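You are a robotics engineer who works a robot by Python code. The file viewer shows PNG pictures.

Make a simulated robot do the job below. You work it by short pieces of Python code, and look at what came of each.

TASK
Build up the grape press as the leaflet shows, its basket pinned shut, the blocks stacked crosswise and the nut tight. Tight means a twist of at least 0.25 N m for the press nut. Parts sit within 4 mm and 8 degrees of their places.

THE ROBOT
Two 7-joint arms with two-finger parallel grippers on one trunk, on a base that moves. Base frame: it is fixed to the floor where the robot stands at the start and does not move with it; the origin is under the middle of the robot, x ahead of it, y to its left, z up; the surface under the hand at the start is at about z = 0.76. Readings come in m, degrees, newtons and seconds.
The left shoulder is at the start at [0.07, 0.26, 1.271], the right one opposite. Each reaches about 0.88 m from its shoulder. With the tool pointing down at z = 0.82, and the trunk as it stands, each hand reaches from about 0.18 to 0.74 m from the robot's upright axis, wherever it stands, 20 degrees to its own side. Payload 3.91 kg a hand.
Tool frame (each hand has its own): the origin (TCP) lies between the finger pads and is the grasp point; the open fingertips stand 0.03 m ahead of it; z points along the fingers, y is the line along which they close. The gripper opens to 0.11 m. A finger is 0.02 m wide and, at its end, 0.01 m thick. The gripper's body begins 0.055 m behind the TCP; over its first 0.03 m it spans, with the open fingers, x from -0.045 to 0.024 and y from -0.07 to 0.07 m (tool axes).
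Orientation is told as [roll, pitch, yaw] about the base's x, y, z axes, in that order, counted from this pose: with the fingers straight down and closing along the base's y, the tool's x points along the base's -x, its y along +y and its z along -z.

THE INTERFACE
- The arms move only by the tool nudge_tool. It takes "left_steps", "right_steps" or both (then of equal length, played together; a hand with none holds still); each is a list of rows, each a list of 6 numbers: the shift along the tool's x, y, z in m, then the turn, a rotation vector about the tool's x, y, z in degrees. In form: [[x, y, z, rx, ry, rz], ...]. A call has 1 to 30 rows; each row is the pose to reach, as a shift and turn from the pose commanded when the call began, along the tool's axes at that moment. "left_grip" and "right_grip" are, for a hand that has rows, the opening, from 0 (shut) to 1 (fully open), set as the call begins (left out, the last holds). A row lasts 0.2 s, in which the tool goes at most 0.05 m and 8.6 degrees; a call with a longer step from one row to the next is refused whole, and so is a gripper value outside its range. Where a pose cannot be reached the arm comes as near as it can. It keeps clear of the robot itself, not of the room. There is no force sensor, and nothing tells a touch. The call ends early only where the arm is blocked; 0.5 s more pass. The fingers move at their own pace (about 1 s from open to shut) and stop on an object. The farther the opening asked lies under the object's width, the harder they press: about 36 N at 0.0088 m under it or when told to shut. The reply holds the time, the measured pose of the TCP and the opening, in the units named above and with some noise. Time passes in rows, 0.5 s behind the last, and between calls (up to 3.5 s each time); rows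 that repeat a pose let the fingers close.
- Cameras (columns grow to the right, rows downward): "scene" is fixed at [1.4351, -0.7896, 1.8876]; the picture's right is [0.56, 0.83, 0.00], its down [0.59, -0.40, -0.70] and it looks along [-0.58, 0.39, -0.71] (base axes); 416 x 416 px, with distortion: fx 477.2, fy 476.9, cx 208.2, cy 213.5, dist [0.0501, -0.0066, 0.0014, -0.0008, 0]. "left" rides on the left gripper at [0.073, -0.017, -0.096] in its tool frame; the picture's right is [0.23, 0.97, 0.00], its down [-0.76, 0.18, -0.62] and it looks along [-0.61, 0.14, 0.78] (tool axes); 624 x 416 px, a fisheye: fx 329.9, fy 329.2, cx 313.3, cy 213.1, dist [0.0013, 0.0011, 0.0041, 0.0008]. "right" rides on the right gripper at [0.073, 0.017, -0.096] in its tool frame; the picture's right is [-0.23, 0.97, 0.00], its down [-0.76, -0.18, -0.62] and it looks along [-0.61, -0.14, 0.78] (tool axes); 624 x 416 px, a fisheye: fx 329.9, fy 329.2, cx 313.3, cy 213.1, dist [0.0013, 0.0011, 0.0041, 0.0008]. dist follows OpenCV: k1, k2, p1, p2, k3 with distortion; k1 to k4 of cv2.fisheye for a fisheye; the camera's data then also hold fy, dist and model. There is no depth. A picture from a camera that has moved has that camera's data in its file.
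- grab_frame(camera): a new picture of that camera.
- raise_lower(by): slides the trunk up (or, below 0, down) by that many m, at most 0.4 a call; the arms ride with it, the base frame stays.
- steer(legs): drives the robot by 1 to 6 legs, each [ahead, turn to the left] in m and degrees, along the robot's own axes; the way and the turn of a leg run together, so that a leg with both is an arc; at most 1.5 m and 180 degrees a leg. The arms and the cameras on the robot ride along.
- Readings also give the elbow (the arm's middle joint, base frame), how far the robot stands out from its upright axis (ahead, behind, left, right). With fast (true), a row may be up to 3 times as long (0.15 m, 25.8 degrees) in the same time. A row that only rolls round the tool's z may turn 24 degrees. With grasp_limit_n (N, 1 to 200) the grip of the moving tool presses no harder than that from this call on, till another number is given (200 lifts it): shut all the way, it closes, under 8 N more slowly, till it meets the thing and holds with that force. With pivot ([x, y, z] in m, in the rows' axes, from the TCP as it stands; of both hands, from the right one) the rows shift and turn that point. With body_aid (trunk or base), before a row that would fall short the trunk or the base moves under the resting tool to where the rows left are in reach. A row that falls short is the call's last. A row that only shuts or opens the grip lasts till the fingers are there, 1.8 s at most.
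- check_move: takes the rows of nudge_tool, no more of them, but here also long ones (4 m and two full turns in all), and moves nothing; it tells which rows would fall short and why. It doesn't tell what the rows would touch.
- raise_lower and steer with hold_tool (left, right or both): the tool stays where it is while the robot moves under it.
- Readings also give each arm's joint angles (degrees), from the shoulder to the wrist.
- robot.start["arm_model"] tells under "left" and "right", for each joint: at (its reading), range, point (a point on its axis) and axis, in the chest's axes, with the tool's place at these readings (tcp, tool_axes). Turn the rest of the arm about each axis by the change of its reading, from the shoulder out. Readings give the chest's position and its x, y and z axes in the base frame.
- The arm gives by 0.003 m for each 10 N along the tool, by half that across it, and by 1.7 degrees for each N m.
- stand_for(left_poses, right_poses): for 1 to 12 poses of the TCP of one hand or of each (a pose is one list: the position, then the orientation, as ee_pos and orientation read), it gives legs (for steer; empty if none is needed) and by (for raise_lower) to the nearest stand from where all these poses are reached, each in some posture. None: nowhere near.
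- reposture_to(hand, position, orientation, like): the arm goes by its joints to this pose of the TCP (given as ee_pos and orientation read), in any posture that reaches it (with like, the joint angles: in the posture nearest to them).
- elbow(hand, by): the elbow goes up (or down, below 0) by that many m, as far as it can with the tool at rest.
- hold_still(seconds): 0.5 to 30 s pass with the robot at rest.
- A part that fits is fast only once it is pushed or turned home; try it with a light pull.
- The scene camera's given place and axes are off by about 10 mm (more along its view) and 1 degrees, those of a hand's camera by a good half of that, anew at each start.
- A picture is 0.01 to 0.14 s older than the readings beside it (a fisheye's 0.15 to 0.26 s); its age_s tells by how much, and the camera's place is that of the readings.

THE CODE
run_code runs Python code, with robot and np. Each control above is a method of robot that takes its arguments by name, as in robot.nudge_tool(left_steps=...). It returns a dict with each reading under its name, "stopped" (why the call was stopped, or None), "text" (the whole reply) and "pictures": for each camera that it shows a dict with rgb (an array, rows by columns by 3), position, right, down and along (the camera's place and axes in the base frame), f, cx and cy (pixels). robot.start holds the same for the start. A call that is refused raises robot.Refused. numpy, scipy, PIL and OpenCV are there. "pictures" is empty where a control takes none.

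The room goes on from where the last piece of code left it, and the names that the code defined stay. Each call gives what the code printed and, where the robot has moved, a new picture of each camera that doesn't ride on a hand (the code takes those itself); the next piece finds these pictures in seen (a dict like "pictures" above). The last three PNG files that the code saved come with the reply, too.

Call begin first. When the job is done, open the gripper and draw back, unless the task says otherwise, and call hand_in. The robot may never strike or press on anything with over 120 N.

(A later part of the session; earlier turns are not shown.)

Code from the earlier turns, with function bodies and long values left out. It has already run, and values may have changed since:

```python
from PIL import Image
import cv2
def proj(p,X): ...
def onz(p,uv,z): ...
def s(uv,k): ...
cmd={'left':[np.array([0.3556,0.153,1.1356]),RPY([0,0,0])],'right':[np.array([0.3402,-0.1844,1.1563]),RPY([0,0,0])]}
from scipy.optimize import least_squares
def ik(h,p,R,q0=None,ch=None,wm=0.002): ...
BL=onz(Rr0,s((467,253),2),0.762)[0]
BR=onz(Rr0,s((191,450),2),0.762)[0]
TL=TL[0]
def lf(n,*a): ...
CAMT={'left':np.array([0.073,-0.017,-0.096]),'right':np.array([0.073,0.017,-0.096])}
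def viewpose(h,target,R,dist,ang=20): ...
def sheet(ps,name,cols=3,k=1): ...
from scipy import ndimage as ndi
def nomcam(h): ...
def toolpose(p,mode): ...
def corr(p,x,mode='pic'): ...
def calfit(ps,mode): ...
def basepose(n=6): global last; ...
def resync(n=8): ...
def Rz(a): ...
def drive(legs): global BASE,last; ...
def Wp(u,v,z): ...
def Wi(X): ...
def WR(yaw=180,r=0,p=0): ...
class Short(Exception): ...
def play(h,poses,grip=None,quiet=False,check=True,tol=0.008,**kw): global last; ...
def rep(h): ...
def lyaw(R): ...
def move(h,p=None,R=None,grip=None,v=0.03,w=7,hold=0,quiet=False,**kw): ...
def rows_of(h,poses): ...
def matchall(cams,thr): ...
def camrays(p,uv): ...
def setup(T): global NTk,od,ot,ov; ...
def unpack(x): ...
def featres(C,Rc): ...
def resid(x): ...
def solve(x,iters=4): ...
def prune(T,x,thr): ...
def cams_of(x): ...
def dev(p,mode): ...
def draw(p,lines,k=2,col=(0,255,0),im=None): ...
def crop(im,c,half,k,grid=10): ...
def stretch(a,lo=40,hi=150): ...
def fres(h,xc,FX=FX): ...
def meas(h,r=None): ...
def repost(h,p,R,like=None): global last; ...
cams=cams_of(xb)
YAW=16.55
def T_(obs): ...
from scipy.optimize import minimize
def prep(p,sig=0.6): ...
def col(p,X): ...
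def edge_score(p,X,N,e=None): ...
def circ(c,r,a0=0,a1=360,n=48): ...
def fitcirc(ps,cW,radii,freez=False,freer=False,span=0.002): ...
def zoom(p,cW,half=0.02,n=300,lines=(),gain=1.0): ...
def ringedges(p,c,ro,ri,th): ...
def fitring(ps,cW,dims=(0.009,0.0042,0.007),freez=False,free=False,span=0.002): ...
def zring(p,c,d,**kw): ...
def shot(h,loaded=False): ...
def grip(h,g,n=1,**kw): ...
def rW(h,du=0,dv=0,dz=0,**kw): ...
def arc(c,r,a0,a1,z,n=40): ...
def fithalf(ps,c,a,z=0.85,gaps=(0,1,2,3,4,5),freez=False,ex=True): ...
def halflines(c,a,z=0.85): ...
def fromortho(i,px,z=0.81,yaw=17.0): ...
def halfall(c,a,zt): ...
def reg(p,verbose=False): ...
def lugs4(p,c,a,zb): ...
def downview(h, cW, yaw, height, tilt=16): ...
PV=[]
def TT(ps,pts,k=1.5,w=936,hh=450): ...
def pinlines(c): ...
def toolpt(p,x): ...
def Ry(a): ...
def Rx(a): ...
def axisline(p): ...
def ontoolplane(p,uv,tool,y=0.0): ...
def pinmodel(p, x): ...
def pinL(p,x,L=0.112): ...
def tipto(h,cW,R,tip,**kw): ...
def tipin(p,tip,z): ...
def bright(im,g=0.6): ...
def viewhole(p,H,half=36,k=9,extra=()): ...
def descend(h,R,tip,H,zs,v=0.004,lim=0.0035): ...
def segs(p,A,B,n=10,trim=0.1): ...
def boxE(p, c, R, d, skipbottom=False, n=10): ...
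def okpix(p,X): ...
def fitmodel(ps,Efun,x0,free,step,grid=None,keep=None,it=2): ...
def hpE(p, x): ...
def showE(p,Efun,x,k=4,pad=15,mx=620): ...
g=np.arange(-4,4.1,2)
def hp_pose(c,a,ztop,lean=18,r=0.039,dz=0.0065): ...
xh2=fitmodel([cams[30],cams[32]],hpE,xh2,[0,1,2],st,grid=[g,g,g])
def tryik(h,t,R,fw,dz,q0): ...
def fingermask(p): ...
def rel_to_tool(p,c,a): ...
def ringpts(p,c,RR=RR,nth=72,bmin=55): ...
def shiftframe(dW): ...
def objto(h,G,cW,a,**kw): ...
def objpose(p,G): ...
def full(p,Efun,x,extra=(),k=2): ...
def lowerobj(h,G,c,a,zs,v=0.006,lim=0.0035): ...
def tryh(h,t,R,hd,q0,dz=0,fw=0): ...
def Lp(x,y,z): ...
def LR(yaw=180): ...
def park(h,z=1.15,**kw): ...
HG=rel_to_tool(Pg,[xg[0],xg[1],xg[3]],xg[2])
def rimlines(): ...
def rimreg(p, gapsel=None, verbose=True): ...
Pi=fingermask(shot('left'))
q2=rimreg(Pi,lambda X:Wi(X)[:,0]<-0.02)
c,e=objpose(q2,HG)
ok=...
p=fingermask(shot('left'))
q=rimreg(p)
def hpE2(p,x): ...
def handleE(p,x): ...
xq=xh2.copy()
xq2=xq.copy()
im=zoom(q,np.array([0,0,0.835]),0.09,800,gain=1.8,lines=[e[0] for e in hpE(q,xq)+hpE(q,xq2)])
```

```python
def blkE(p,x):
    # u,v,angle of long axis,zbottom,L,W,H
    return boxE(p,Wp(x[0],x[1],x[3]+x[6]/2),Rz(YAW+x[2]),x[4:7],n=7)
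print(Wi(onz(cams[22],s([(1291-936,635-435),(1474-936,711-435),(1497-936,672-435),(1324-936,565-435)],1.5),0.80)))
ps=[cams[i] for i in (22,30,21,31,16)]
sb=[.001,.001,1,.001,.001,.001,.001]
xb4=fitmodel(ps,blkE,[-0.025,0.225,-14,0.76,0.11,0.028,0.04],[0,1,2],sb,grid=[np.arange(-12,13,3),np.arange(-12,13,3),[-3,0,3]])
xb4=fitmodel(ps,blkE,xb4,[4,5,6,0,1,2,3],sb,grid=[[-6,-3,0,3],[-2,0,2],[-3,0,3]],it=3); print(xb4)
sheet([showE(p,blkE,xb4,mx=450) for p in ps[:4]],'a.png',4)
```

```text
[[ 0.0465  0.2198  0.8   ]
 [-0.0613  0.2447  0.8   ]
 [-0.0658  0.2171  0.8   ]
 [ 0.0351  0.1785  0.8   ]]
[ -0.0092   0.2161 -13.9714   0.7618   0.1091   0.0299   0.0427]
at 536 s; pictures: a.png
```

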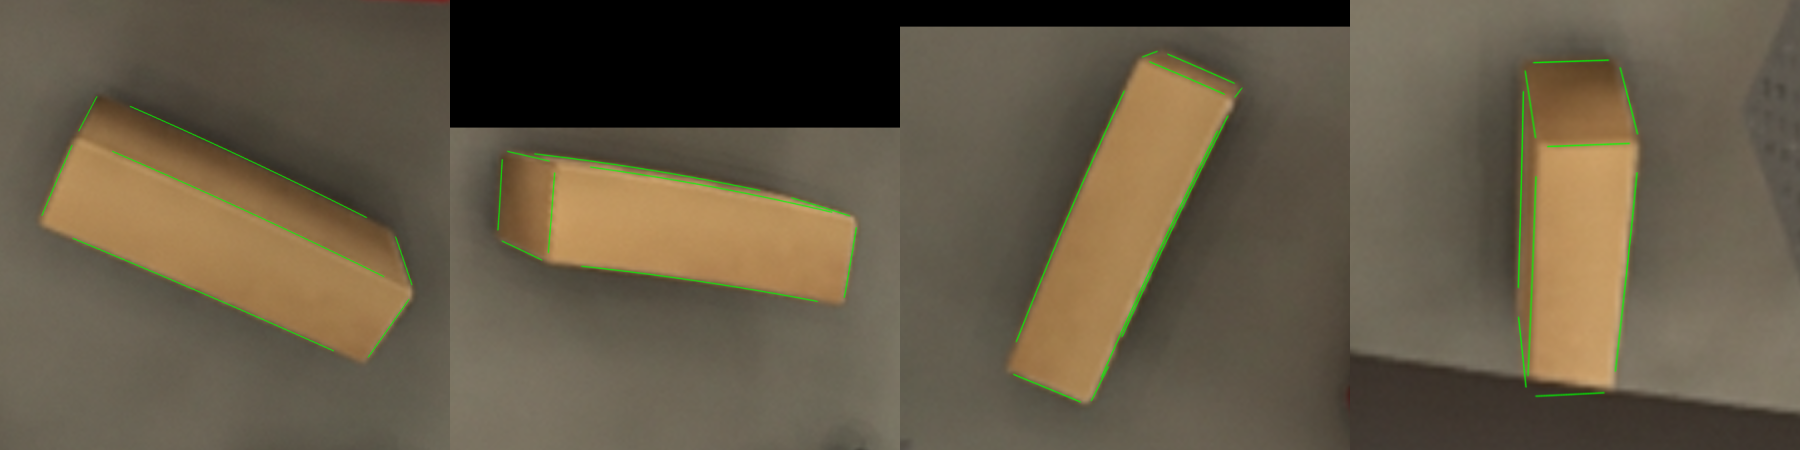

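```python
I5=lf('5',0,0.105,0.085,0.18,0.00013); I6=lf('6',0.105,0.21,0.085,0.18,0.00013); off6=I5.shape[1]
def lcam(x,P):
    az,el,D,sc,x0,y0=x[:6]; az,el=np.radians([az,el])
    f=np.array([np.cos(az)*np.cos(el),np.sin(az)*np.cos(el),-np.sin(el)]); r=np.array([np.sin(az),-np.cos(az),0]); dn=np.cross(f,r)
    P=np.asarray(P,float)-[0,0,0.90]; w=1+(P@f)*D
    return np.stack([x0+sc*(P@r)/w,y0+sc*(P@dn)/w],-1)
Lh,Wh,Hb=0.055,0.015,0.0445
def pts5(x):
    d,z=x[6],x[7]
    return [(-Lh,d+Wh,z),(-Lh,d-Wh,z),(Lh,d+Wh,z),(-Lh,d-Wh,z-Hb),(-Lh,d+Wh,z-Hb),(-Lh,-d+Wh,z),(-Lh,-d-Wh,z),(Lh,-d-Wh,z),(Lh,-d+Wh,z),(0,0.108,0.931),(0,-0.108,0.931),(0,0,0.9706)]
o5=np.array([(203,342),(271,361),(383,204),(270,466),(207,445),(377,399),(443,424),(610,290),(549,271),(166,222),(651,403),(408,210)])
def pts6(x):
    d,z=x[6],x[7]
    return [(-d-Wh,Lh,z),(-d+Wh,Lh,z),(-d-Wh,-Lh,z),(-d-Wh,-Lh,z-Hb),(-d-Wh,Lh,z-Hb),(d-Wh,Lh,z),(d+Wh,Lh,z),(d+Wh,-Lh,z),(d-Wh,-Lh,z),(d-Wh,-Lh,z-Hb),(0,0.108,0.931),(0,-0.108,0.931),(0,0,0.9706)]
o6=np.array([(995,335),(1035,297),(1237,421),(1238,527),(991,443),(1110,243),(1158,208),(1398,295),(1358,333),(1356,436),(951,328),(1439,508),(1194,318)])-[off6,0]
ims=[]
def edges(x,lay):
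    d,z=x[6],x[7]; E=[]
    for sg in (1,-1):
        c=np.array([0,sg*d,z]) if lay==5 else np.array([sg*d,0,z]); h=np.array([Lh,Wh] if lay==5 else [Wh,Lh])
        C=lambda a,b,k:c+[a*h[0],b*h[1],-k*Hb]
        E+=[(C(-1,1,0),C(-1,-1,0)),(C(-1,-1,0),C(1,-1,0)),(C(1,-1,0),C(1,1,0)),(C(1,1,0),C(-1,1,0)),(C(-1,1,0),C(-1,1,1)),(C(-1,-1,0),C(-1,-1,1)),(C(1,-1,0),C(1,-1,1))]
    return np.array([np.linspace(a,b,20)[2:-2] for a,b in E])
for I,pf,o,lay in ((I5,pts5,o5,5),(I6,pts6,o6,6)):
    r=least_squares(lambda x:(lcam(x,pf(x))-o).ravel(),[25,35,1,2500,400,380,0.04,0.94],x_scale=[1,1,.1,30,3,3,.001,.001]); print(lay,r.x,r.fun.std())
    G=ndi.gaussian_filter(I.astype(float).mean(2),3); G=G-ndi.gaussian_filter(G,8); sc=np.array([.5,.5,.1,20,2,2,.0005,.001])
    def f(y):
        x=r.x+y*sc; uv=lcam(x,edges(x,lay)).reshape(-1,2); return ndi.map_coordinates(G,[uv[:,1],uv[:,0]],order=1).mean()+0.002*(((lcam(x,pf(x))-o)[-3:])**2).mean()
    y=minimize(f,np.zeros(8),method='Powell').x; x=r.x+y*sc; print('  refined',x)
    im=I.copy()
    for e in lcam(x,edges(x,lay)): cv2.polylines(im,[(e*16).astype(np.int32)],False,(0,255,0),1,cv2.LINE_AA,4)
    if lay==6:
        x2=x.copy(); x2[6]=0.04; x2[7]=0.879
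        for e in lcam(x2,edges(x2,5))[[0,1,2,3,7,8,9,10]]: cv2.polylines(im,[(e*16).astype(np.int32)],False,(0,128,255),1,cv2.LINE_AA,4)
    ims.append(im[150:700,:800])
sheet(ims,'a.png',2)
```

```text
5 [  34.9682   31.8168    0.0228 2755.252   409.6988  381.8088    0.0373    0.9283] 2.9944286325374683
  refined [  34.676    32.53     -0.0066 2731.9845  407.3335  382.0069    0.0381    0.9282]
6 [  34.4574   31.5127   -0.0623 2733.9848  388.5213  487.7053    0.0384    0.9739] 2.5564262033901732
  refined [  35.1541   33.8666    0.1916 2671.1828  387.4746  483.4696    0.0381    0.9744]
at 536 s; pictures: a.png
```

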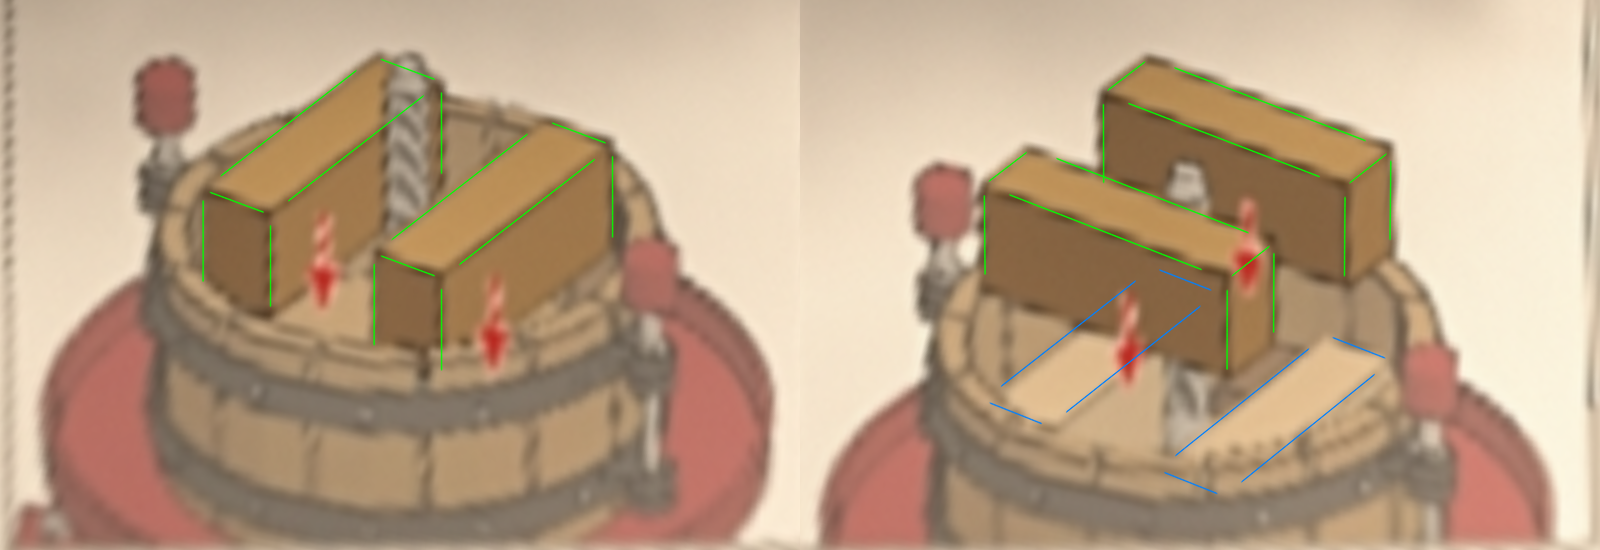

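```python
move('left',Wp(0.08,0.25,1.12),WR(230),quiet=True)
move('right',Wp(0.08,-0.06,1.12),WR(180),grip=0.31,quiet=True)
move('right',Wp(0.08,-0.06,1.05),WR(180),hold=2); Rs=shot('right')
R=WR(270)@Ry(-68); tgt=Wp(0.08,-0.06,1.11); t=viewpose('left',tgt,R,0.36,22); print(Wi(t))
move('left',t+Rz(YAW)@[0,0.03,0],R,quiet=True); move('left',t,R,hold=2); Ls=shot('left')
move('right',Wp(0.08,-0.06,1.05),WR(270),hold=2); Rs2=shot('right'); Ls2=shot('left')
move('right',Wp(0.08,-0.06,1.05),WR(90),hold=2); Rs3=shot('right'); Ls3=shot('left')
def toolview(p,tool,ax,val,half=0.1,zr=(-0.16,0.04),res=0.0003):
    t,R=tool; a,z=np.meshgrid(np.arange(-half,half,res),np.arange(zr[0],zr[1],res)); P=np.stack([a,np.full_like(a,val),z] if ax=='y' else [np.full_like(a,val),a,z],-1)
    uv=proj(p,t+P.reshape(-1,3)@R.T).reshape(a.shape+(2,)).astype(np.float32); im=bright(cv2.remap(p['rgb'],uv[...,0],uv[...,1],cv2.INTER_CUBIC),0.7).copy()
    for g in np.arange(-half,half,0.01): x=int((g+half)/res); cv2.line(im,(x,0),(x,im.shape[0]),(0,255,0) if abs(g)<1e-6 else (255,255,0),1) if round(g*100)%2==0 else None
    for g in np.arange(zr[0],zr[1],0.02): y=int((g-zr[0])/res); cv2.line(im,(0,y),(20,y),(0,255,255),1); cv2.putText(im,f'{g:.2f}',(22,y+4),0,0.4,(0,255,255),1)
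    return im
sheet([toolview(Ls,Rs['tool'],'y',-0.03),toolview(Ls3,Rs3['tool'],'x',-0.045),toolview(Rs,Rs['tool'],'x',0.0098)],'a.png',3,0.93)
```

```text
right W [ 0.0804 -0.0594  1.0507] w 0.0341 | err(W) mm [0.4 0.6 0.7] deg [ 0.   0.1 -0.1] | q [110.9, -3.1, -115.6, 94.0, -62.0, 19.0, -3.7] 
[0.0683 0.1825 1.1417]
left W [0.0682 0.1836 1.1419] w 0.1097 | err(W) mm [-0.1  1.1  0.2] deg [ 0.1  0.1 -0.2] | q [100.3, 76.1, -112.6, 126.4, -15.7, 25.1, 72.4] 
right W [ 0.0799 -0.06    1.0505] w 0.0341 | err(W) mm [-0.1 -0.   0.5] deg [-0.3  0.1 -0.1] | q [117.2, -7.0, -127.7, 95.9, -46.9, 23.0, -88.3] 
right W [ 0.08   -0.0601  1.0507] w 0.0341 | err(W) mm [ 0.  -0.1  0.7] deg [ 0.   0.  -0.2] | q [106.2, -1.4, -109.3, 92.7, -69.6, 15.2, 83.3]
at 555 s; pictures: scene, a.png
```

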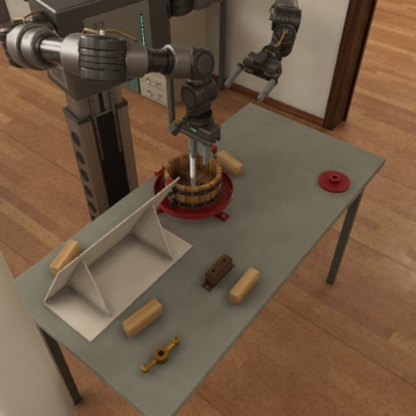

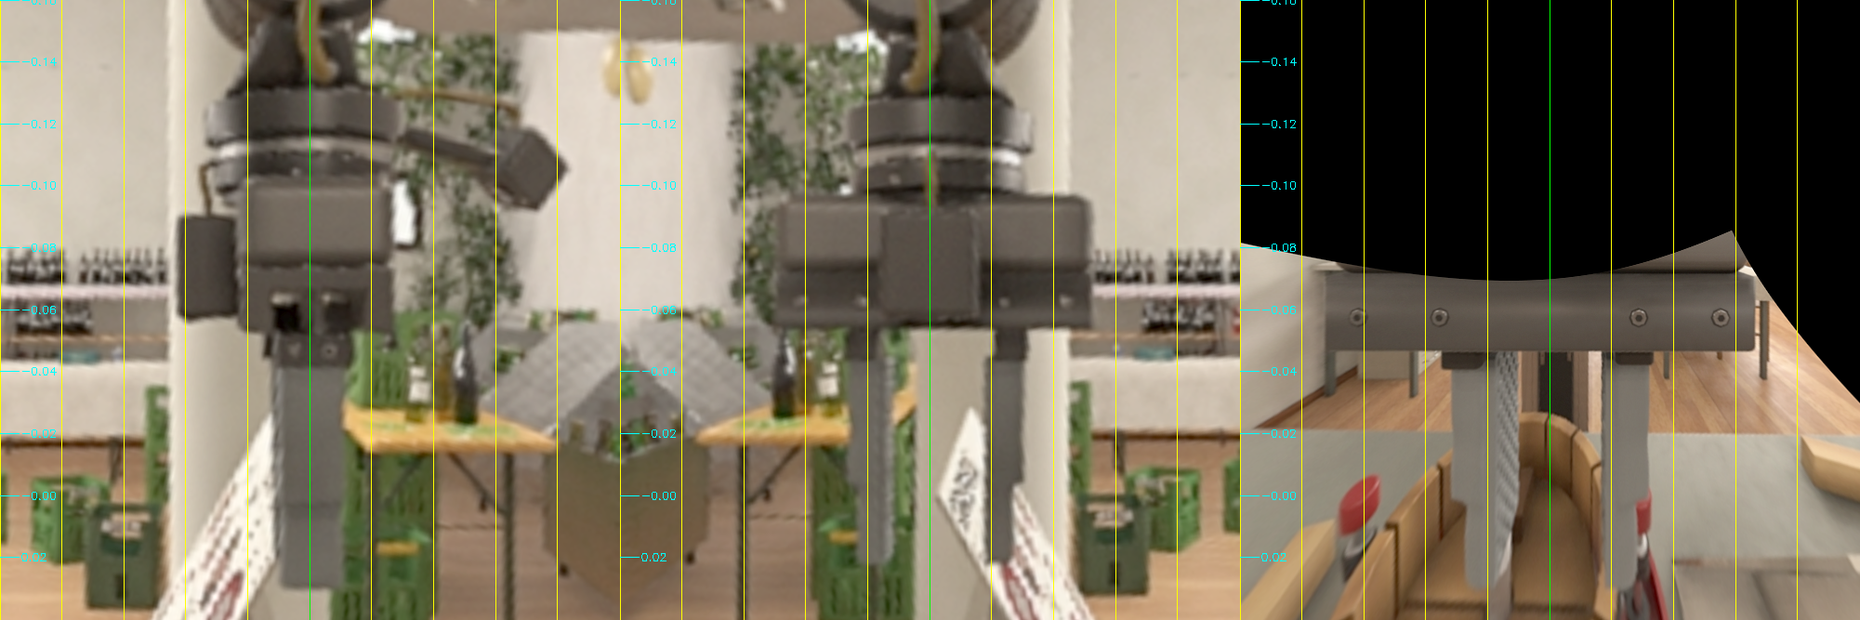

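```python
def boxpts(x,y,z,st=0.002):
    ax=[np.linspace(a,b,max(2,int((b-a)/st)+1)) for a,b in (x,y,z)]; G=np.stack(np.meshgrid(*ax,indexing='ij'),-1)
    m=np.zeros(G.shape[:3],bool); m[[0,-1]]=m[:,[0,-1]]=m[:,:,[0,-1]]=True; return G[m]
def gpts(w,h):
    P={}; a=w/2; cy=CAMT[h][1]
    for sg,n in ((1,'f+'),(-1,'f-')):
        P[n]=np.vstack([boxpts((-.01,.01),(a,a+.01),(0.003,.03),.001),boxpts((-.01,.01),(a,a+.015),(-.042,.003),.001),boxpts((-.013,.013),(a,a+.017),(-.055,-.042))])*[1,sg,1]
    P['body']=np.vstack([boxpts((-.024,.025),(-.058,.058),(-.10,-.054)),boxpts((-.045,-.023),(-.017,.017),(-.09,-.057)),boxpts((-.035,.035),(-.035,.035),(-.2,-.10),.004)])
    P['cam']=boxpts((.03,.088),(cy-.03,cy+.03),(-.12,-.088),.003); return P
def clear(h,t,R,w):
    out={}
    for n,P in gpts(w,h).items():
        X=Wi(t+P@R.T); r=np.hypot(X[:,0],X[:,1]); z=X[:,2]
        sp=np.hypot(np.maximum(r-0.008,0),np.maximum(z-0.971,0)).min()
        wall=np.hypot(np.maximum(abs(r-0.0862)-0.007,0),np.maximum(z-0.901,0)).min()
        pin=np.hypot(np.maximum(np.hypot(X[:,0],abs(X[:,1])-0.108)-0.01,0),np.maximum(z-0.932,0)).min()
        out[n]=(round(sp*1000,1),round(wall*1000,1),round(pin*1000,1))
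    return {k:tuple(map(float,v)) for k,v in out.items()}
def blk_pose(c,a,ztop,lean=20,u0=0.0095,ov=0.011):
    R=WR(180+a)@Ry(lean); tip=Wp(c[0]-u0*np.cos(np.radians(a)),c[1]-u0*np.sin(np.radians(a)),ztop-ov)
    return tip-0.03*R[:,2],R
for l,u0,ov in [(20,0.0095,0.011),(18,0.011,0.010),(22,0.008,0.010),(16,0.012,0.010)]:
    print(l,u0,ov,clear('left',*blk_pose([0,0.0378],0,0.879,l,u0,ov),0.034))
move('left',Wp(0.08,0.25,1.08),WR(200),grip=0.55,quiet=True)
park('right')
t,R=blk_pose(xb4[:2],xb4[2],0.8045,20,0.0095,0.0105)
move('left',t+Rz(YAW)@[0.06,0,0.10],R,quiet=True)
move('left',t+[0,0,0.05],R,hold=3); last=robot.hold_still(seconds=0.5); p=fingermask(shot('left'))
x1=xb4.copy(); x1[3]=0.7605; x1[4:]=[0.1095,0.030,0.044]
x1=fitmodel([p],blkE,x1,[0,1,2,3],sb,grid=[g,g,[-1,0,1]]); print(x1,(p['tool'][0]-p['cmd'][0])@Rz(YAW)*1000)
Image.fromarray(showE(p,blkE,x1,mx=600)).save('a.png')
```

```text
20 0.0095 0.011 {'f+': (2.8, 39.1, 77.2), 'f-': (46.8, 2.3, 29.3), 'body': (6.7, 33.4, 25.2), 'cam': (29.2, 88.1, 61.1)}
18 0.011 0.01 {'f+': (2.9, 39.6, 77.2), 'f-': (46.8, 2.4, 29.4), 'body': (5.2, 36.8, 25.8), 'cam': (29.2, 89.5, 61.8)}
22 0.008 0.01 {'f+': (2.6, 39.0, 77.2), 'f-': (46.8, 2.5, 29.2), 'body': (8.3, 31.8, 26.3), 'cam': (30.7, 88.6, 62.3)}
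16 0.012 0.01 {'f+': (3.1, 40.2, 77.2), 'f-': (46.9, 2.6, 29.4), 'body': (3.1, 39.2, 25.3), 'cam': (28.4, 89.7, 61.4)}
left W [-0.0282  0.2217  0.8714] w 0.06 | err(W) mm [ 0.2  0.8 -0.8] deg [-0.1  0.1 -0.1] | q [81.5, 30.3, -132.7, 140.3, -67.7, -59.4, 14.0] 
[ -0.0081   0.216  -14.0361   0.7585   0.1095   0.03     0.044 ] [-0.0813  0.3687 -0.1668]
at 565 s; pictures: scene, a.png
```

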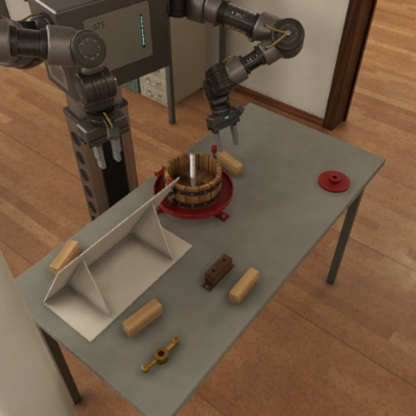

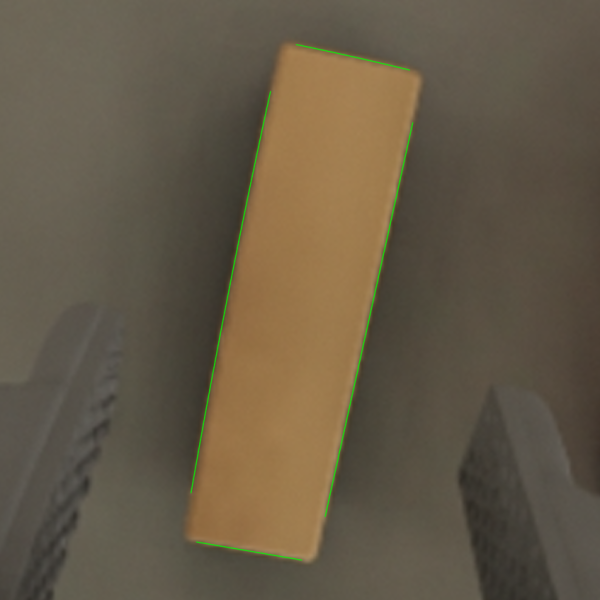

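```python
t,R=blk_pose(x1[:2],x1[2],x1[3]+x1[6],20,0.010,0.011); t=t-0.5*(p['tool'][0]-p['cmd'][0])
move('left',t,R,v=0.012,hold=1)
grip('left',0.0,3,grasp_limit_n=40); Pg=fingermask(shot('left'))
xg=fitmodel([Pg],blkE,x1,[0,1,2,3],sb); print(xg[:4])
BG=rel_to_tool(Pg,[xg[0],xg[1],xg[3]+xg[6]],xg[2]); print(BG[0],BG[1].T@(np.array([0,0,0.03])-BG[0]))
move('left',t+[0,0,0.02],v=0.008,quiet=True)
objto('left',BG,(0.04,0.22,0.90),-10,quiet=True); objto('left',BG,(0.06,0.19,1.0),0,quiet=True)
objto('left',BG,(0.03,0.045,1.0),0,quiet=True)
objto('left',BG,(0.0,0.039,0.99),0,quiet=True); objto('left',BG,(0.0,0.038,0.952),0,v=0.012,hold=2); Q=fingermask(shot('left'))
def inhand(Q,G,x):
    c,e=objpose(Q,G); xx=x.copy(); xx[:4]=[c[0],c[1],e[2],c[2]-x[6]]; xf=fitmodel([Q],blkE,xx,[0,1,2,3],sb); print('pred',xx[:4],'fit',xf[:4]); return xf
q=rimreg(Q); xf=inhand(q,BG,xg)
Image.fromarray(full(q,blkE,xf,rimlines())[:560]).save('a.png')
```

```text
left W [-0.0291  0.2201  0.8196] w 0.06 | err(W) mm [-1.4 -0.6 -0.2] deg [ 0.   0.1 -0. ] | q [67.7, 39.6, -122.8, 130.0, -55.1, -62.2, -13.8] 
left W [-0.029   0.2204  0.8195] w 0.0292 | err(W) mm [-1.3 -0.3 -0.3] deg [-0.2 -0.1  0. ] | q [67.6, 39.8, -122.7, 130.0, -54.7, -62.2, -14.3] 
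[ -0.0078   0.215  -13.8704   0.7587]
[0.0144 0.0003 0.0232] [-0.0112  0.0003 -0.0113]
left W [-0.0217  0.0376  0.97  ] w 0.0292 | err(W) mm [-0.2 -0.8  1.1] deg [-0.  -0.2  0. ] | q [106.5, -10.9, -125.8, 133.5, -67.8, -23.3, 60.8] 
rimreg n 48 69 shift W [-0.36  0.8   2.85] tool-cmd [-0.7  0.6  3.5]
pred [-0.0006  0.0386 -0.0074  0.9115] fit [-0.0009  0.0386 -0.0779  0.9122]
at 576 s; pictures: scene, a.png
```

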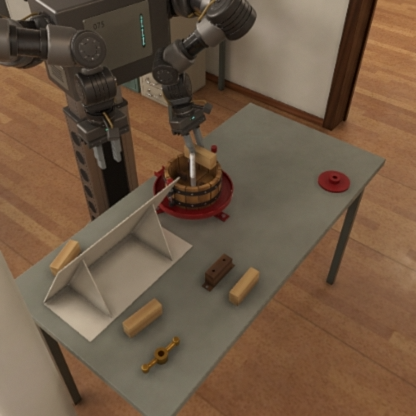

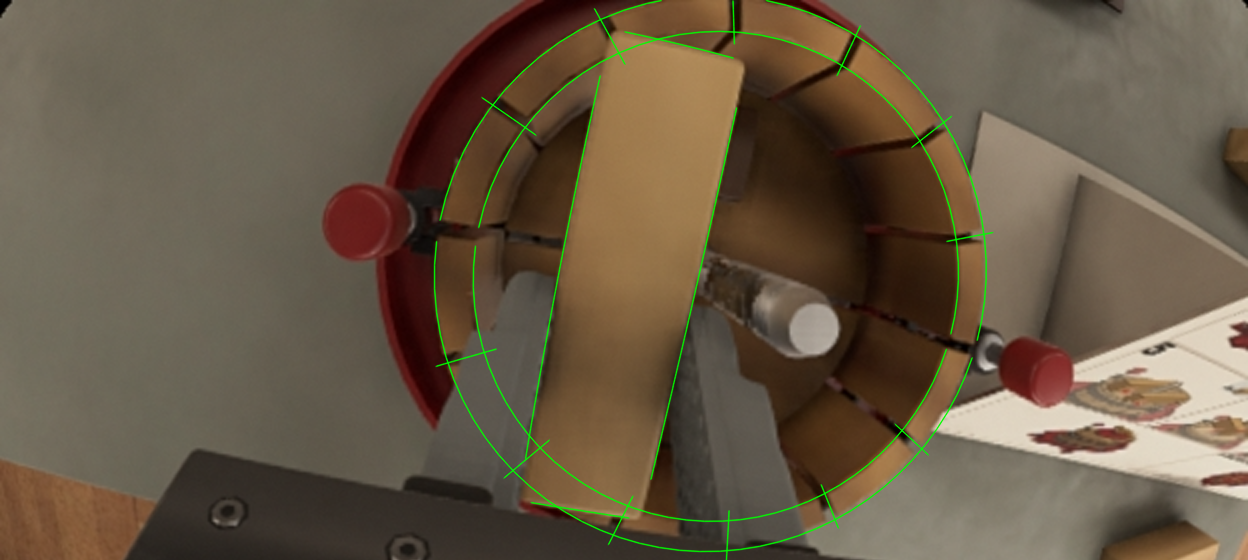

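```python
cb_=(0.0012,0.0368)
ok=lowerobj('left',BG,cb_,0,[0.936,0.91,0.888])
Q=fingermask(shot('left')); q=rimreg(Q); xf=inhand(q,BG,xg)
if ok: ok=lowerobj('left',BG,cb_,0,[0.880,0.876,0.874],v=0.003,lim=0.003)
Q=fingermask(shot('left',True)); q=rimreg(Q); xf=inhand(q,BG,xg)
Image.fromarray(full(q,blkE,xf,rimlines())[:560]).save('a.png')
```

```text
left W [-0.02    0.0371  0.9534] w 0.0292 | err(W) mm [ 0.3 -0.1  0.5] deg [ 0.1 -0.2 -0. ] | q [103.8, -11.0, -127.4, 131.5, -67.7, -25.2, 59.5] 
left W [-0.0193  0.037   0.9282] w 0.0292 | err(W) mm [ 0.9 -0.2  1.3] deg [ 0.1 -0.2  0.1] | q [99.7, -11.4, -129.9, 128.5, -67.6, -28.2, 57.9] 
left W [-0.021   0.0364  0.9038] w 0.0292 | err(W) mm [-0.7 -0.8 -1.1] deg [ 0.1 -0.2 -0. ] | q [94.0, -10.3, -130.2, 125.2, -70.2, -31.3, 55.9] 
rimreg n 34 44 shift W [-1.25  1.35  2.44] tool-cmd [-1.7  0.9  2. ]
pred [-0.0004  0.0377 -0.0752  0.8461] fit [-0.0009  0.0379 -0.139   0.8477]
left W [-0.0206  0.0366  0.8956] w 0.0292 | err(W) mm [-0.4 -0.6 -1.3] deg [ 0.1 -0.2  0.1] | q [92.8, -10.2, -130.9, 124.2, -70.0, -32.2, 55.1] 
left W [-0.02    0.037   0.8929] w 0.0292 | err(W) mm [ 0.3 -0.2  0. ] deg [ 0.1 -0.2  0.1] | q [92.3, -10.2, -131.2, 123.8, -69.9, -32.5, 54.8] 
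left W [-0.0199  0.0371  0.8925] w 0.0292 | err(W) mm [ 0.4 -0.1  1.6] deg [-0.  -0.2  0. ] | q [92.2, -10.0, -131.2, 123.7, -69.8, -32.7, 54.6] 
rimreg n 34 41 shift W [-0.94  1.59  2.65] tool-cmd [-0.8  1.5  4.7]
pred [ 0.0004  0.0383 -0.0017  0.8347] fit [ 0.0001  0.0384 -0.061   0.8359]
at 582 s; pictures: scene, a.png
```

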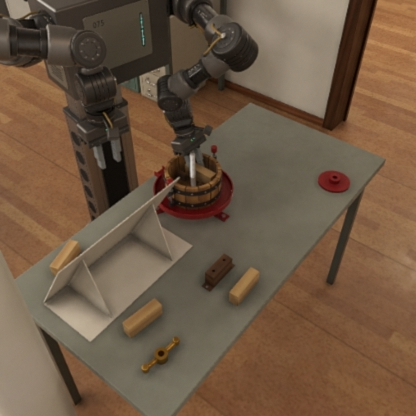

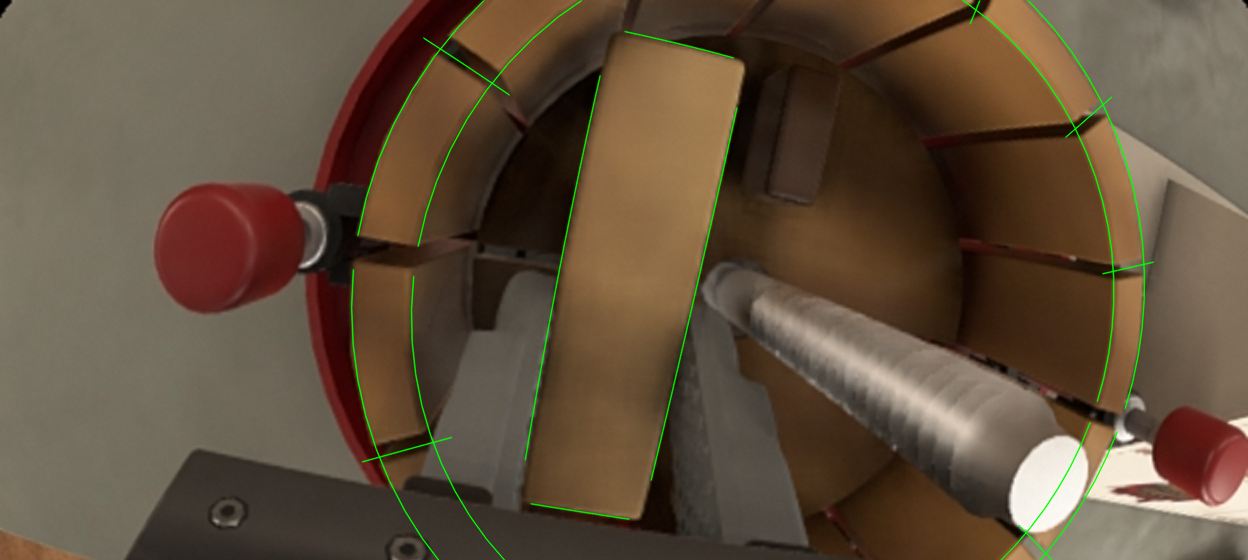

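```python
objto('left',BG,(*cb_,0.8755),0,quiet=True)
grip('left',0.307,2)
move('left',cmd['left'][0]+[0,0,0.02],v=0.005,quiet=True); move('left',cmd['left'][0]+Rz(YAW)@[-0.003,0,0.04],v=0.012,hold=2,quiet=True)
Q=fingermask(shot('left')); q=rimreg(Q); xl=xg.copy(); xl[:4]=[0,0.038,0,0.835]; xl=fitmodel([q],blkE,xl,[0,1,2],sb); print('left block',xl[:3])
move('left',cmd['left'][0]+Rz(YAW)@[0.02,0,0.08],quiet=True); move('left',Wp(0.05,0.1,1.06),WR(180),quiet=True); park('left',1.1)
move('right',Wp(-0.06,-0.40,1.13),WR(180),grip=1.0,hold=2); B1=fingermask(shot('right'))
move('right',Wp(-0.12,-0.40,1.0),WR(240),hold=2); B2=fingermask(shot('right'))
sheet([B1['rgb'][:300],B2['rgb'][:300]],'a.png',2,1.5)
```

```text
left W [-0.0199  0.0372  0.8924] w 0.0342 | err(W) mm [0.3 0.  0. ] deg [ 0.1 -0.1  0.1] | q [92.3, -10.0, -131.1, 123.8, -69.8, -32.5, 54.6] 
rimreg n 45 66 shift W [-1.21  2.06  2.59] tool-cmd [-1.5  2.4  2.5]
left block [-0.0005  0.0386  0.0047]
right W [-0.0574 -0.4     1.1301] w 0.1097 | err(W) mm [ 2.6 -0.   0.1] deg [ 0.1 -0.  -0. ] | q [130.5, 52.3, -124.7, 126.6, -74.9, 18.2, -31.4] 
right W [-0.1207 -0.4001  0.9995] w 0.1097 | err(W) mm [-0.7 -0.1 -0.5] deg [ 0.1  0.1 -0.1] | q [111.3, 59.1, -127.5, 135.7, -69.0, -5.8, -88.9]
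at 594 s; pictures: scene, a.png
```

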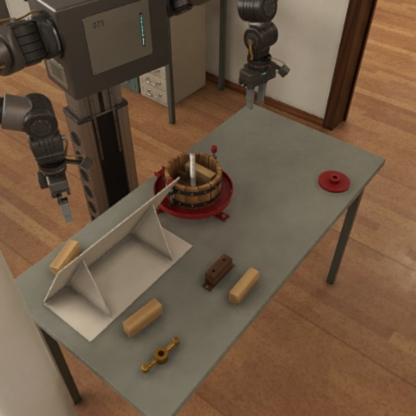

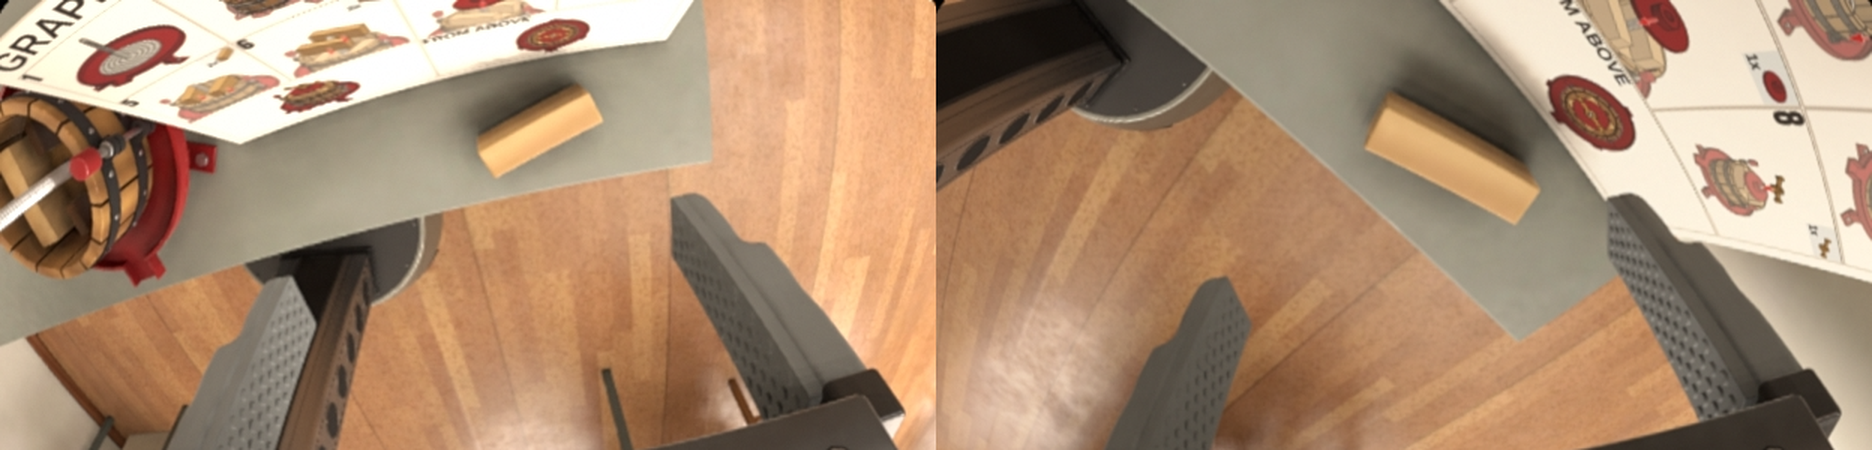

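```python
def blkinit(p,uv):
    P=Wi(onz(p,uv,0.804)); d=P[1]-P[0]; x=xl.copy(); x[:4]=[*P.mean(0)[:2],np.degrees(np.arctan2(d[1],d[0])),0.76]; print(x[:3],np.linalg.norm(d)); return x
x3=blkinit(B2,s([(1374-936,133),(1528-936,206)],1.5))
x3=fitmodel([B1,B2],blkE,x3,[0,1,2,3],sb,grid=[g,g,[-2,0,2]]); print(x3)
for a in (x3[2],x3[2]+180):
    t,R=blk_pose(x3[:2],a,0.804,20,0.010,0.011); 
    for dz in (0,0.06,0.2):
        q,e,m=ik('right',t+[0,0,dz],R); print(round(a),dz,Wi(t),np.round(q),round(e,4),round(m))
```

```text
[ -0.1254  -0.4456 -69.2294] 0.10812770939117544
[ -0.1246  -0.4447 -71.3651   0.7603   0.1095   0.03     0.044 ]
-71 0 [-0.1311 -0.4255  0.8212] [  74.   48. -124.  120.  -70.  -46.   46.] 0.0 14
-71 0.06 [-0.1311 -0.4255  0.8212] [  88.   45. -134.  130.  -72.  -41.   57.] 0.0 12
-71 0.2 [-0.1311 -0.4255  0.8212] [ 121.   41. -147.  144.  -68.  -20.   62.] 0.0074 0
109 0 [-0.1181 -0.4639  0.8212] [  91.   57. -146.   97.  -32.   14. -172.] 0.0001 0
109 0.06 [-0.1181 -0.4639  0.8212] [  99.   63. -141.  104.  -44.   14. -172.] 0.0001 0
109 0.2 [-0.1181 -0.4639  0.8212] [ 111.   72. -121.  114.  -73.   21. -169.] 0.0 3
at 594 s; pictures: none, as the robot has not moved
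```

```python
def pickblock(h,x,lean,u0,ov,pre=None,hov=0.05):
    t,R=blk_pose(x[:2],x[2],x[3]+x[6],lean,u0,ov)
    if pre is not None: move(h,t+pre,R,grip=0.55,quiet=True)
    move(h,t+[0,0,hov],R,grip=0.55,hold=3,quiet=True); robot.hold_still(seconds=0.5); p=fingermask(shot(h))
    x1=fitmodel([p],blkE,x,[0,1,2,3],sb,grid=[g,g,[-1,0,1]]); print('hover fit',x1[:4],'delta',(x1-x)[:4]*[1000,1000,1,1000])
    return p,x1
def graspblock(h,p,x1,lean,u0,ov):
    t,R=blk_pose(x1[:2],x1[2],x1[3]+x1[6],lean,u0,ov); t=t-0.5*(p['tool'][0]-p['cmd'][0])
    move(h,t,R,v=0.012,hold=1)
    grip(h,0.0,3,grasp_limit_n=40); Pg=fingermask(shot(h))
    xg=fitmodel([Pg],blkE,x1,[0,1,2,3],sb); print('grasp fit',xg[:4])
    G=rel_to_tool(Pg,[xg[0],xg[1],xg[3]+xg[6]],xg[2]); print('tip in block',G[1].T@(np.array([0,0,0.03])-G[0]))
    move(h,t+[0,0,0.02],v=0.008,quiet=True); return G,xg
p,x1=pickblock('right',x3,20,0.010,0.011,pre=np.array([0,0,0.12]))
Image.fromarray(showE(p,blkE,x1,mx=500)).save('a.png')
```

```text
hover fit [ -0.1234  -0.4442 -71.3842   0.7607] delta [ 1.1346  0.4884 -0.0191  0.3767]
at 600 s; pictures: scene, a.png
```

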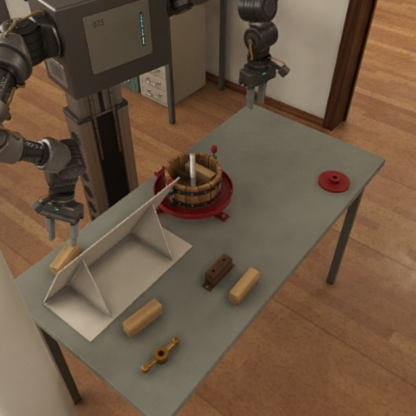

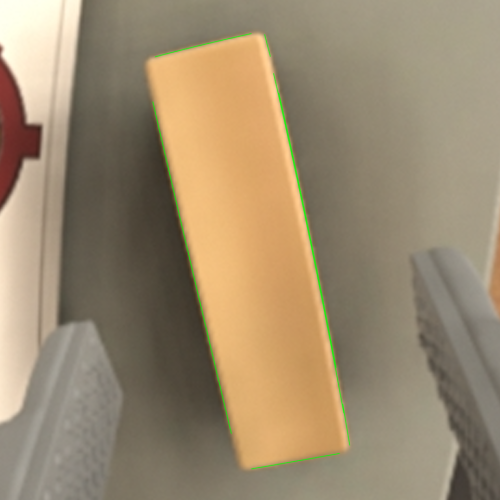

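```python
BG,xg=graspblock('right',p,x1,20,0.0105,0.011)
objto('right',BG,(-0.11,-0.44,0.90),-75,quiet=True)
objto('right',BG,(-0.045,-0.42,1.04),-80,quiet=True)
objto('right',BG,(-0.025,-0.20,1.05),-80,quiet=True)
objto('right',BG,(-0.02,-0.06,1.04),-80,quiet=True)
objto('right',BG,(0.0,-0.039,1.04),0,quiet=True)
objto('right',BG,(0.0,-0.038,0.952),0,v=0.012,hold=2); Q=fingermask(shot('right'))
q=rimreg(Q); xf=inhand(q,BG,xg)
Image.fromarray(full(q,blkE,xf,rimlines()+[e[0] for e in blkE(q,xl)])[:600]).save('a.png')
```

```text
right W [-0.1315 -0.4234  0.8219] w 0.0607 | err(W) mm [-1.7  0.8  0.1] deg [-0.1  0.1 -0. ] | q [75.4, 46.6, -127.1, 119.7, -67.1, -46.1, 46.3] 
right W [-0.1314 -0.4238  0.8217] w 0.0288 | err(W) mm [-1.6  0.4 -0.1] deg [-0.1  0.1 -0. ] | q [75.4, 46.5, -127.1, 119.6, -67.1, -46.1, 46.3] 
grasp fit [ -0.1238  -0.4445 -71.3146   0.7616]
tip in block [-0.0112  0.0002 -0.0122]
right W [-0.0207 -0.0376  0.968 ] w 0.0288 | err(W) mm [ 0.8  0.2 -0. ] deg [-0.   0.1 -0.4] | q [102.5, -12.6, -120.4, 121.8, -65.7, -23.2, 31.4] 
rimreg n 52 72 shift W [-0.1   0.18  0.02] tool-cmd [ 0.1  0.2 -0. ]
pred [ 0.0001 -0.0379 -0.239   0.908 ] fit [ 0.     -0.0379 -0.2711  0.9079]
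at 616 s; pictures: scene, a.png
```

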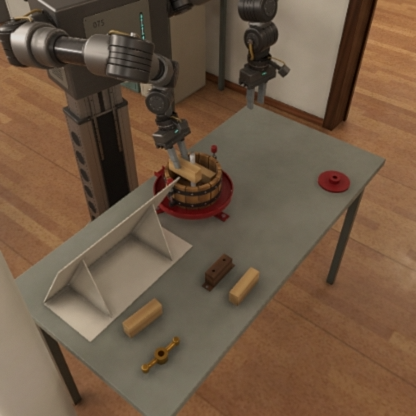

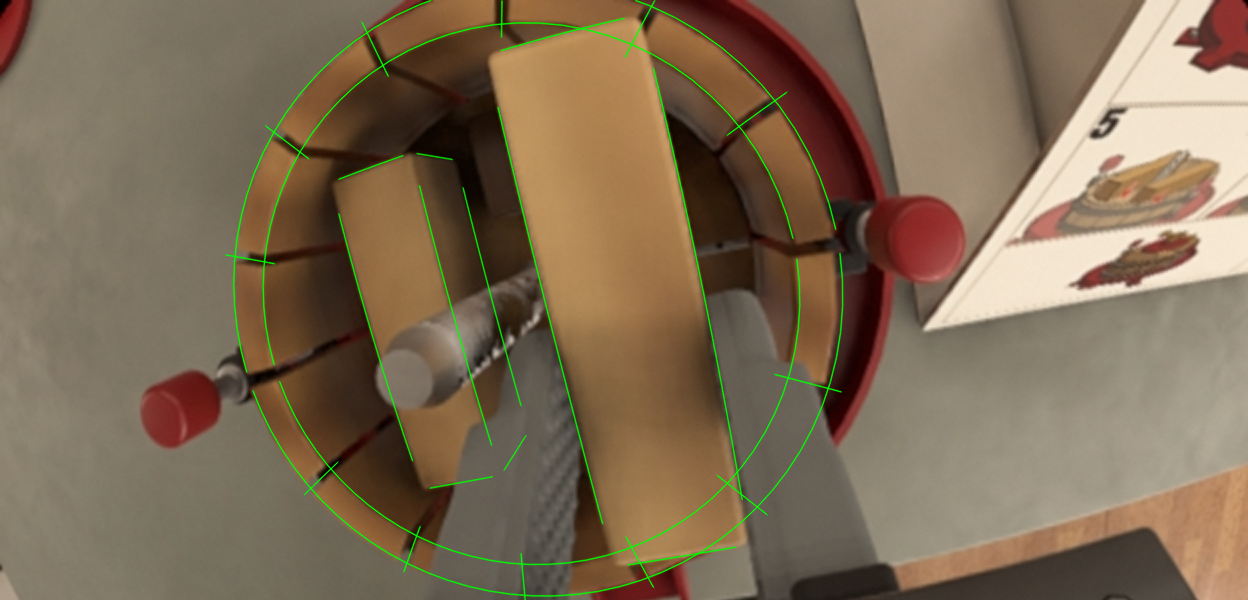

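```python
cb_=(0.0004,-0.0375)
ok=lowerobj('right',BG,cb_,0.1,[0.936,0.91,0.888])
if ok: ok=lowerobj('right',BG,cb_,0.1,[0.881,0.878,0.876],v=0.003,lim=0.0025)
Q=fingermask(shot('right',True)); q=rimreg(Q); xf=inhand(q,BG,xg)
Image.fromarray(full(q,blkE,xf,rimlines())[:600]).save('a.png')
```

```text
right W [-0.0214 -0.0361  0.9524] w 0.0288 | err(W) mm [-0.3  1.2  0.4] deg [-0.   0.2  0. ] | q [100.2, -12.8, -121.8, 120.2, -65.1, -24.9, 29.7] 
right W [-0.0216 -0.0368  0.9247] w 0.0288 | err(W) mm [-0.5  0.5 -1.3] deg [0.1 0.2 0.1] | q [94.8, -11.8, -121.5, 117.7, -67.9, -28.1, 27.5] 
right W [-0.019  -0.0379  0.9046] w 0.0288 | err(W) mm [ 2.1 -0.6  0.6] deg [-0.   0.2  0. ] | q [91.8, -11.8, -123.4, 115.2, -66.7, -30.3, 25.2] 
right W [-0.0198 -0.0382  0.8964] w 0.0288 | err(W) mm [ 1.3 -0.9 -0.6] deg [0.1 0.2 0.1] | q [90.7, -11.9, -124.1, 114.1, -66.2, -31.0, 24.3] 
right W [-0.0203 -0.0374  0.8947] w 0.0288 | err(W) mm [ 0.8 -0.1  0.7] deg [ 0.1 -0.   0.1] | q [90.5, -11.9, -124.3, 114.2, -66.3, -31.5, 24.5] 
right W [-0.0202 -0.0372  0.8946] w 0.0288 | err(W) mm [0.9 0.1 2.6] deg [ 0.1 -0.1  0.1] | q [89.7, -11.4, -123.2, 114.1, -67.6, -31.8, 24.2] 
resist at 0.876
rimreg n 34 43 shift W [-0.3   0.23  1.44] tool-cmd [0.6 0.5 4.2]
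pred [ 0.001  -0.037   0.1621  0.8363] fit [ 0.001  -0.0369  0.0285  0.8363]
at 622 s; pictures: scene, a.png
```

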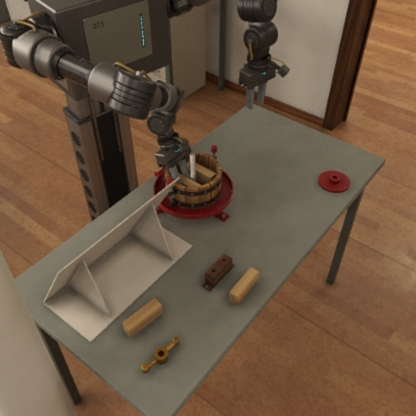

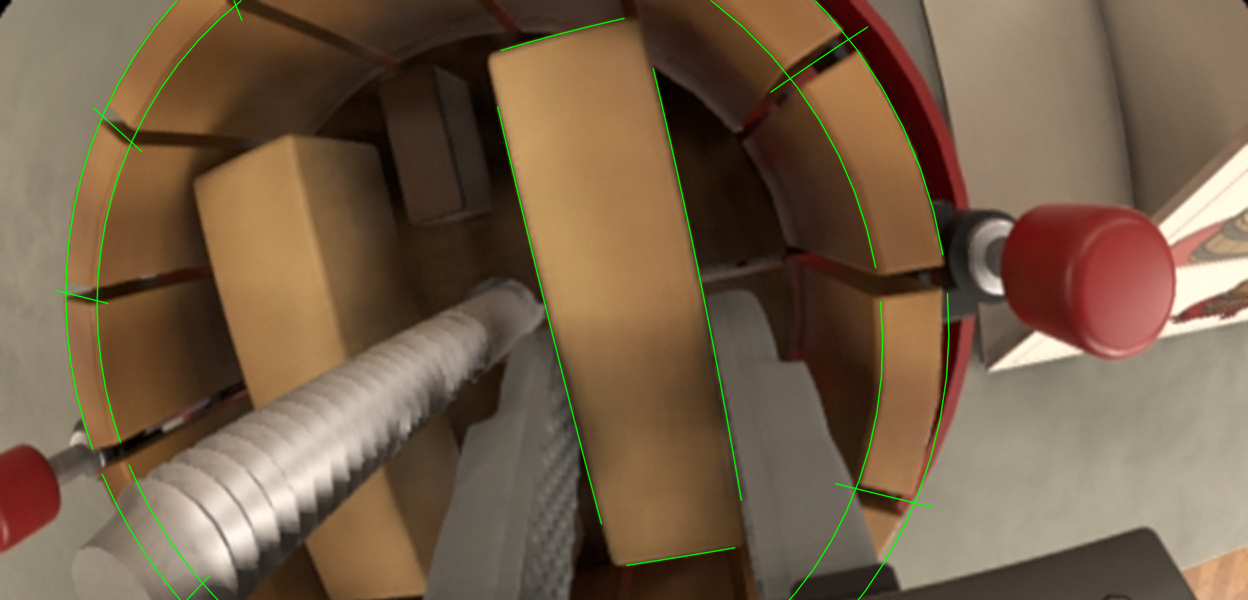

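```python
objto('right',BG,(*cb_,0.878),0.1,quiet=True)
grip('right',0.307,2)
move('right',cmd['right'][0]+[0,0,0.02],v=0.005,quiet=True); move('right',cmd['right'][0]+Rz(YAW)@[-0.003,0,0.04],v=0.012,hold=2,quiet=True)
Q=fingermask(shot('right')); q=rimreg(Q); xr=xg.copy(); xr[:4]=[0,-0.038,0,0.835]; xr=fitmodel([q],blkE,xr,[0,1,2],sb); print('right block',xr[:3],'left',fitmodel([q],blkE,xl,[0,1,2],sb)[:3])
move('right',cmd['right'][0]+Rz(YAW)@[0.02,0,0.10],quiet=True); move('right',Wp(0.03,-0.06,1.15),WR(180),quiet=True)
xb1=blkinit(cams[47],s([(746-499,713-665),(762-499,772-665)],0.8)); xb1=fitmodel([cams[46],cams[47]],blkE,xb1,[0,1,2],sb,grid=[np.arange(-8,9,2),np.arange(-8,9,2),[-3,0,3]]); print(xb1)
xb2=blkinit(PV[3],s([(1177-936,556-450),(1257-936,720-450)],1.5)); xb2=fitmodel([PV[3],PV[0]],blkE,xb2,[0,1,2],sb,grid=[np.arange(-8,9,2),np.arange(-8,9,2),[-3,0,3]]); print(xb2)
print('nut',Wi(onz(cams[47],s([(813-499,718-665),(819-499,744-665),(824-499,769-665)],0.8),0.778)))
print('leaflet',Wi(TL),Wi(BL),Wi(BR), Wi(onz(cams[46],s([(197,770-665),(399,735-665)],0.8),0.762)))
sheet([showE(cams[46],blkE,xb1,mx=400,pad=25),showE(cams[47],blkE,xb1,mx=400,pad=65),showE(PV[3],blkE,xb2,mx=400)],'a.png',3)
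```

```text
right W [-0.022  -0.0383  0.8943] w 0.0343 | err(W) mm [-0.9 -1.   0.3] deg [ 0.1 -0.   0.1] | q [89.6, -11.3, -123.3, 114.2, -67.7, -32.0, 24.4] 
rimreg n 49 69 shift W [-0.6  0.4  2.1] tool-cmd [-1.5 -0.5  3.1]
right block [ 0.0002 -0.0368 -0.1211] left [-0.0003  0.0388 -0.1688]
[  0.2003  -0.4479 -98.4848] 0.11248032269406441
[  0.1987  -0.4502 -97.0316   0.76     0.1095   0.03     0.044 ]
[ 0.3511 -0.1951 92.4816] 0.10916271158520717
[ 0.3513 -0.1958 92.665   0.76    0.1095  0.03    0.044 ]
nut [[ 0.3128 -0.4482  0.778 ]
 [ 0.3085 -0.4999  0.778 ]
 [ 0.3037 -0.5533  0.778 ]]
leaflet [ 0.0851 -0.163   1.0278] [-0.0594 -0.1651  0.762 ] [-0.057  -0.5941  0.762 ] [[ 0.1275 -0.1619  0.762 ]
 [ 0.1278 -0.5806  0.762 ]]
at 628 s; pictures: scene, a.png
```

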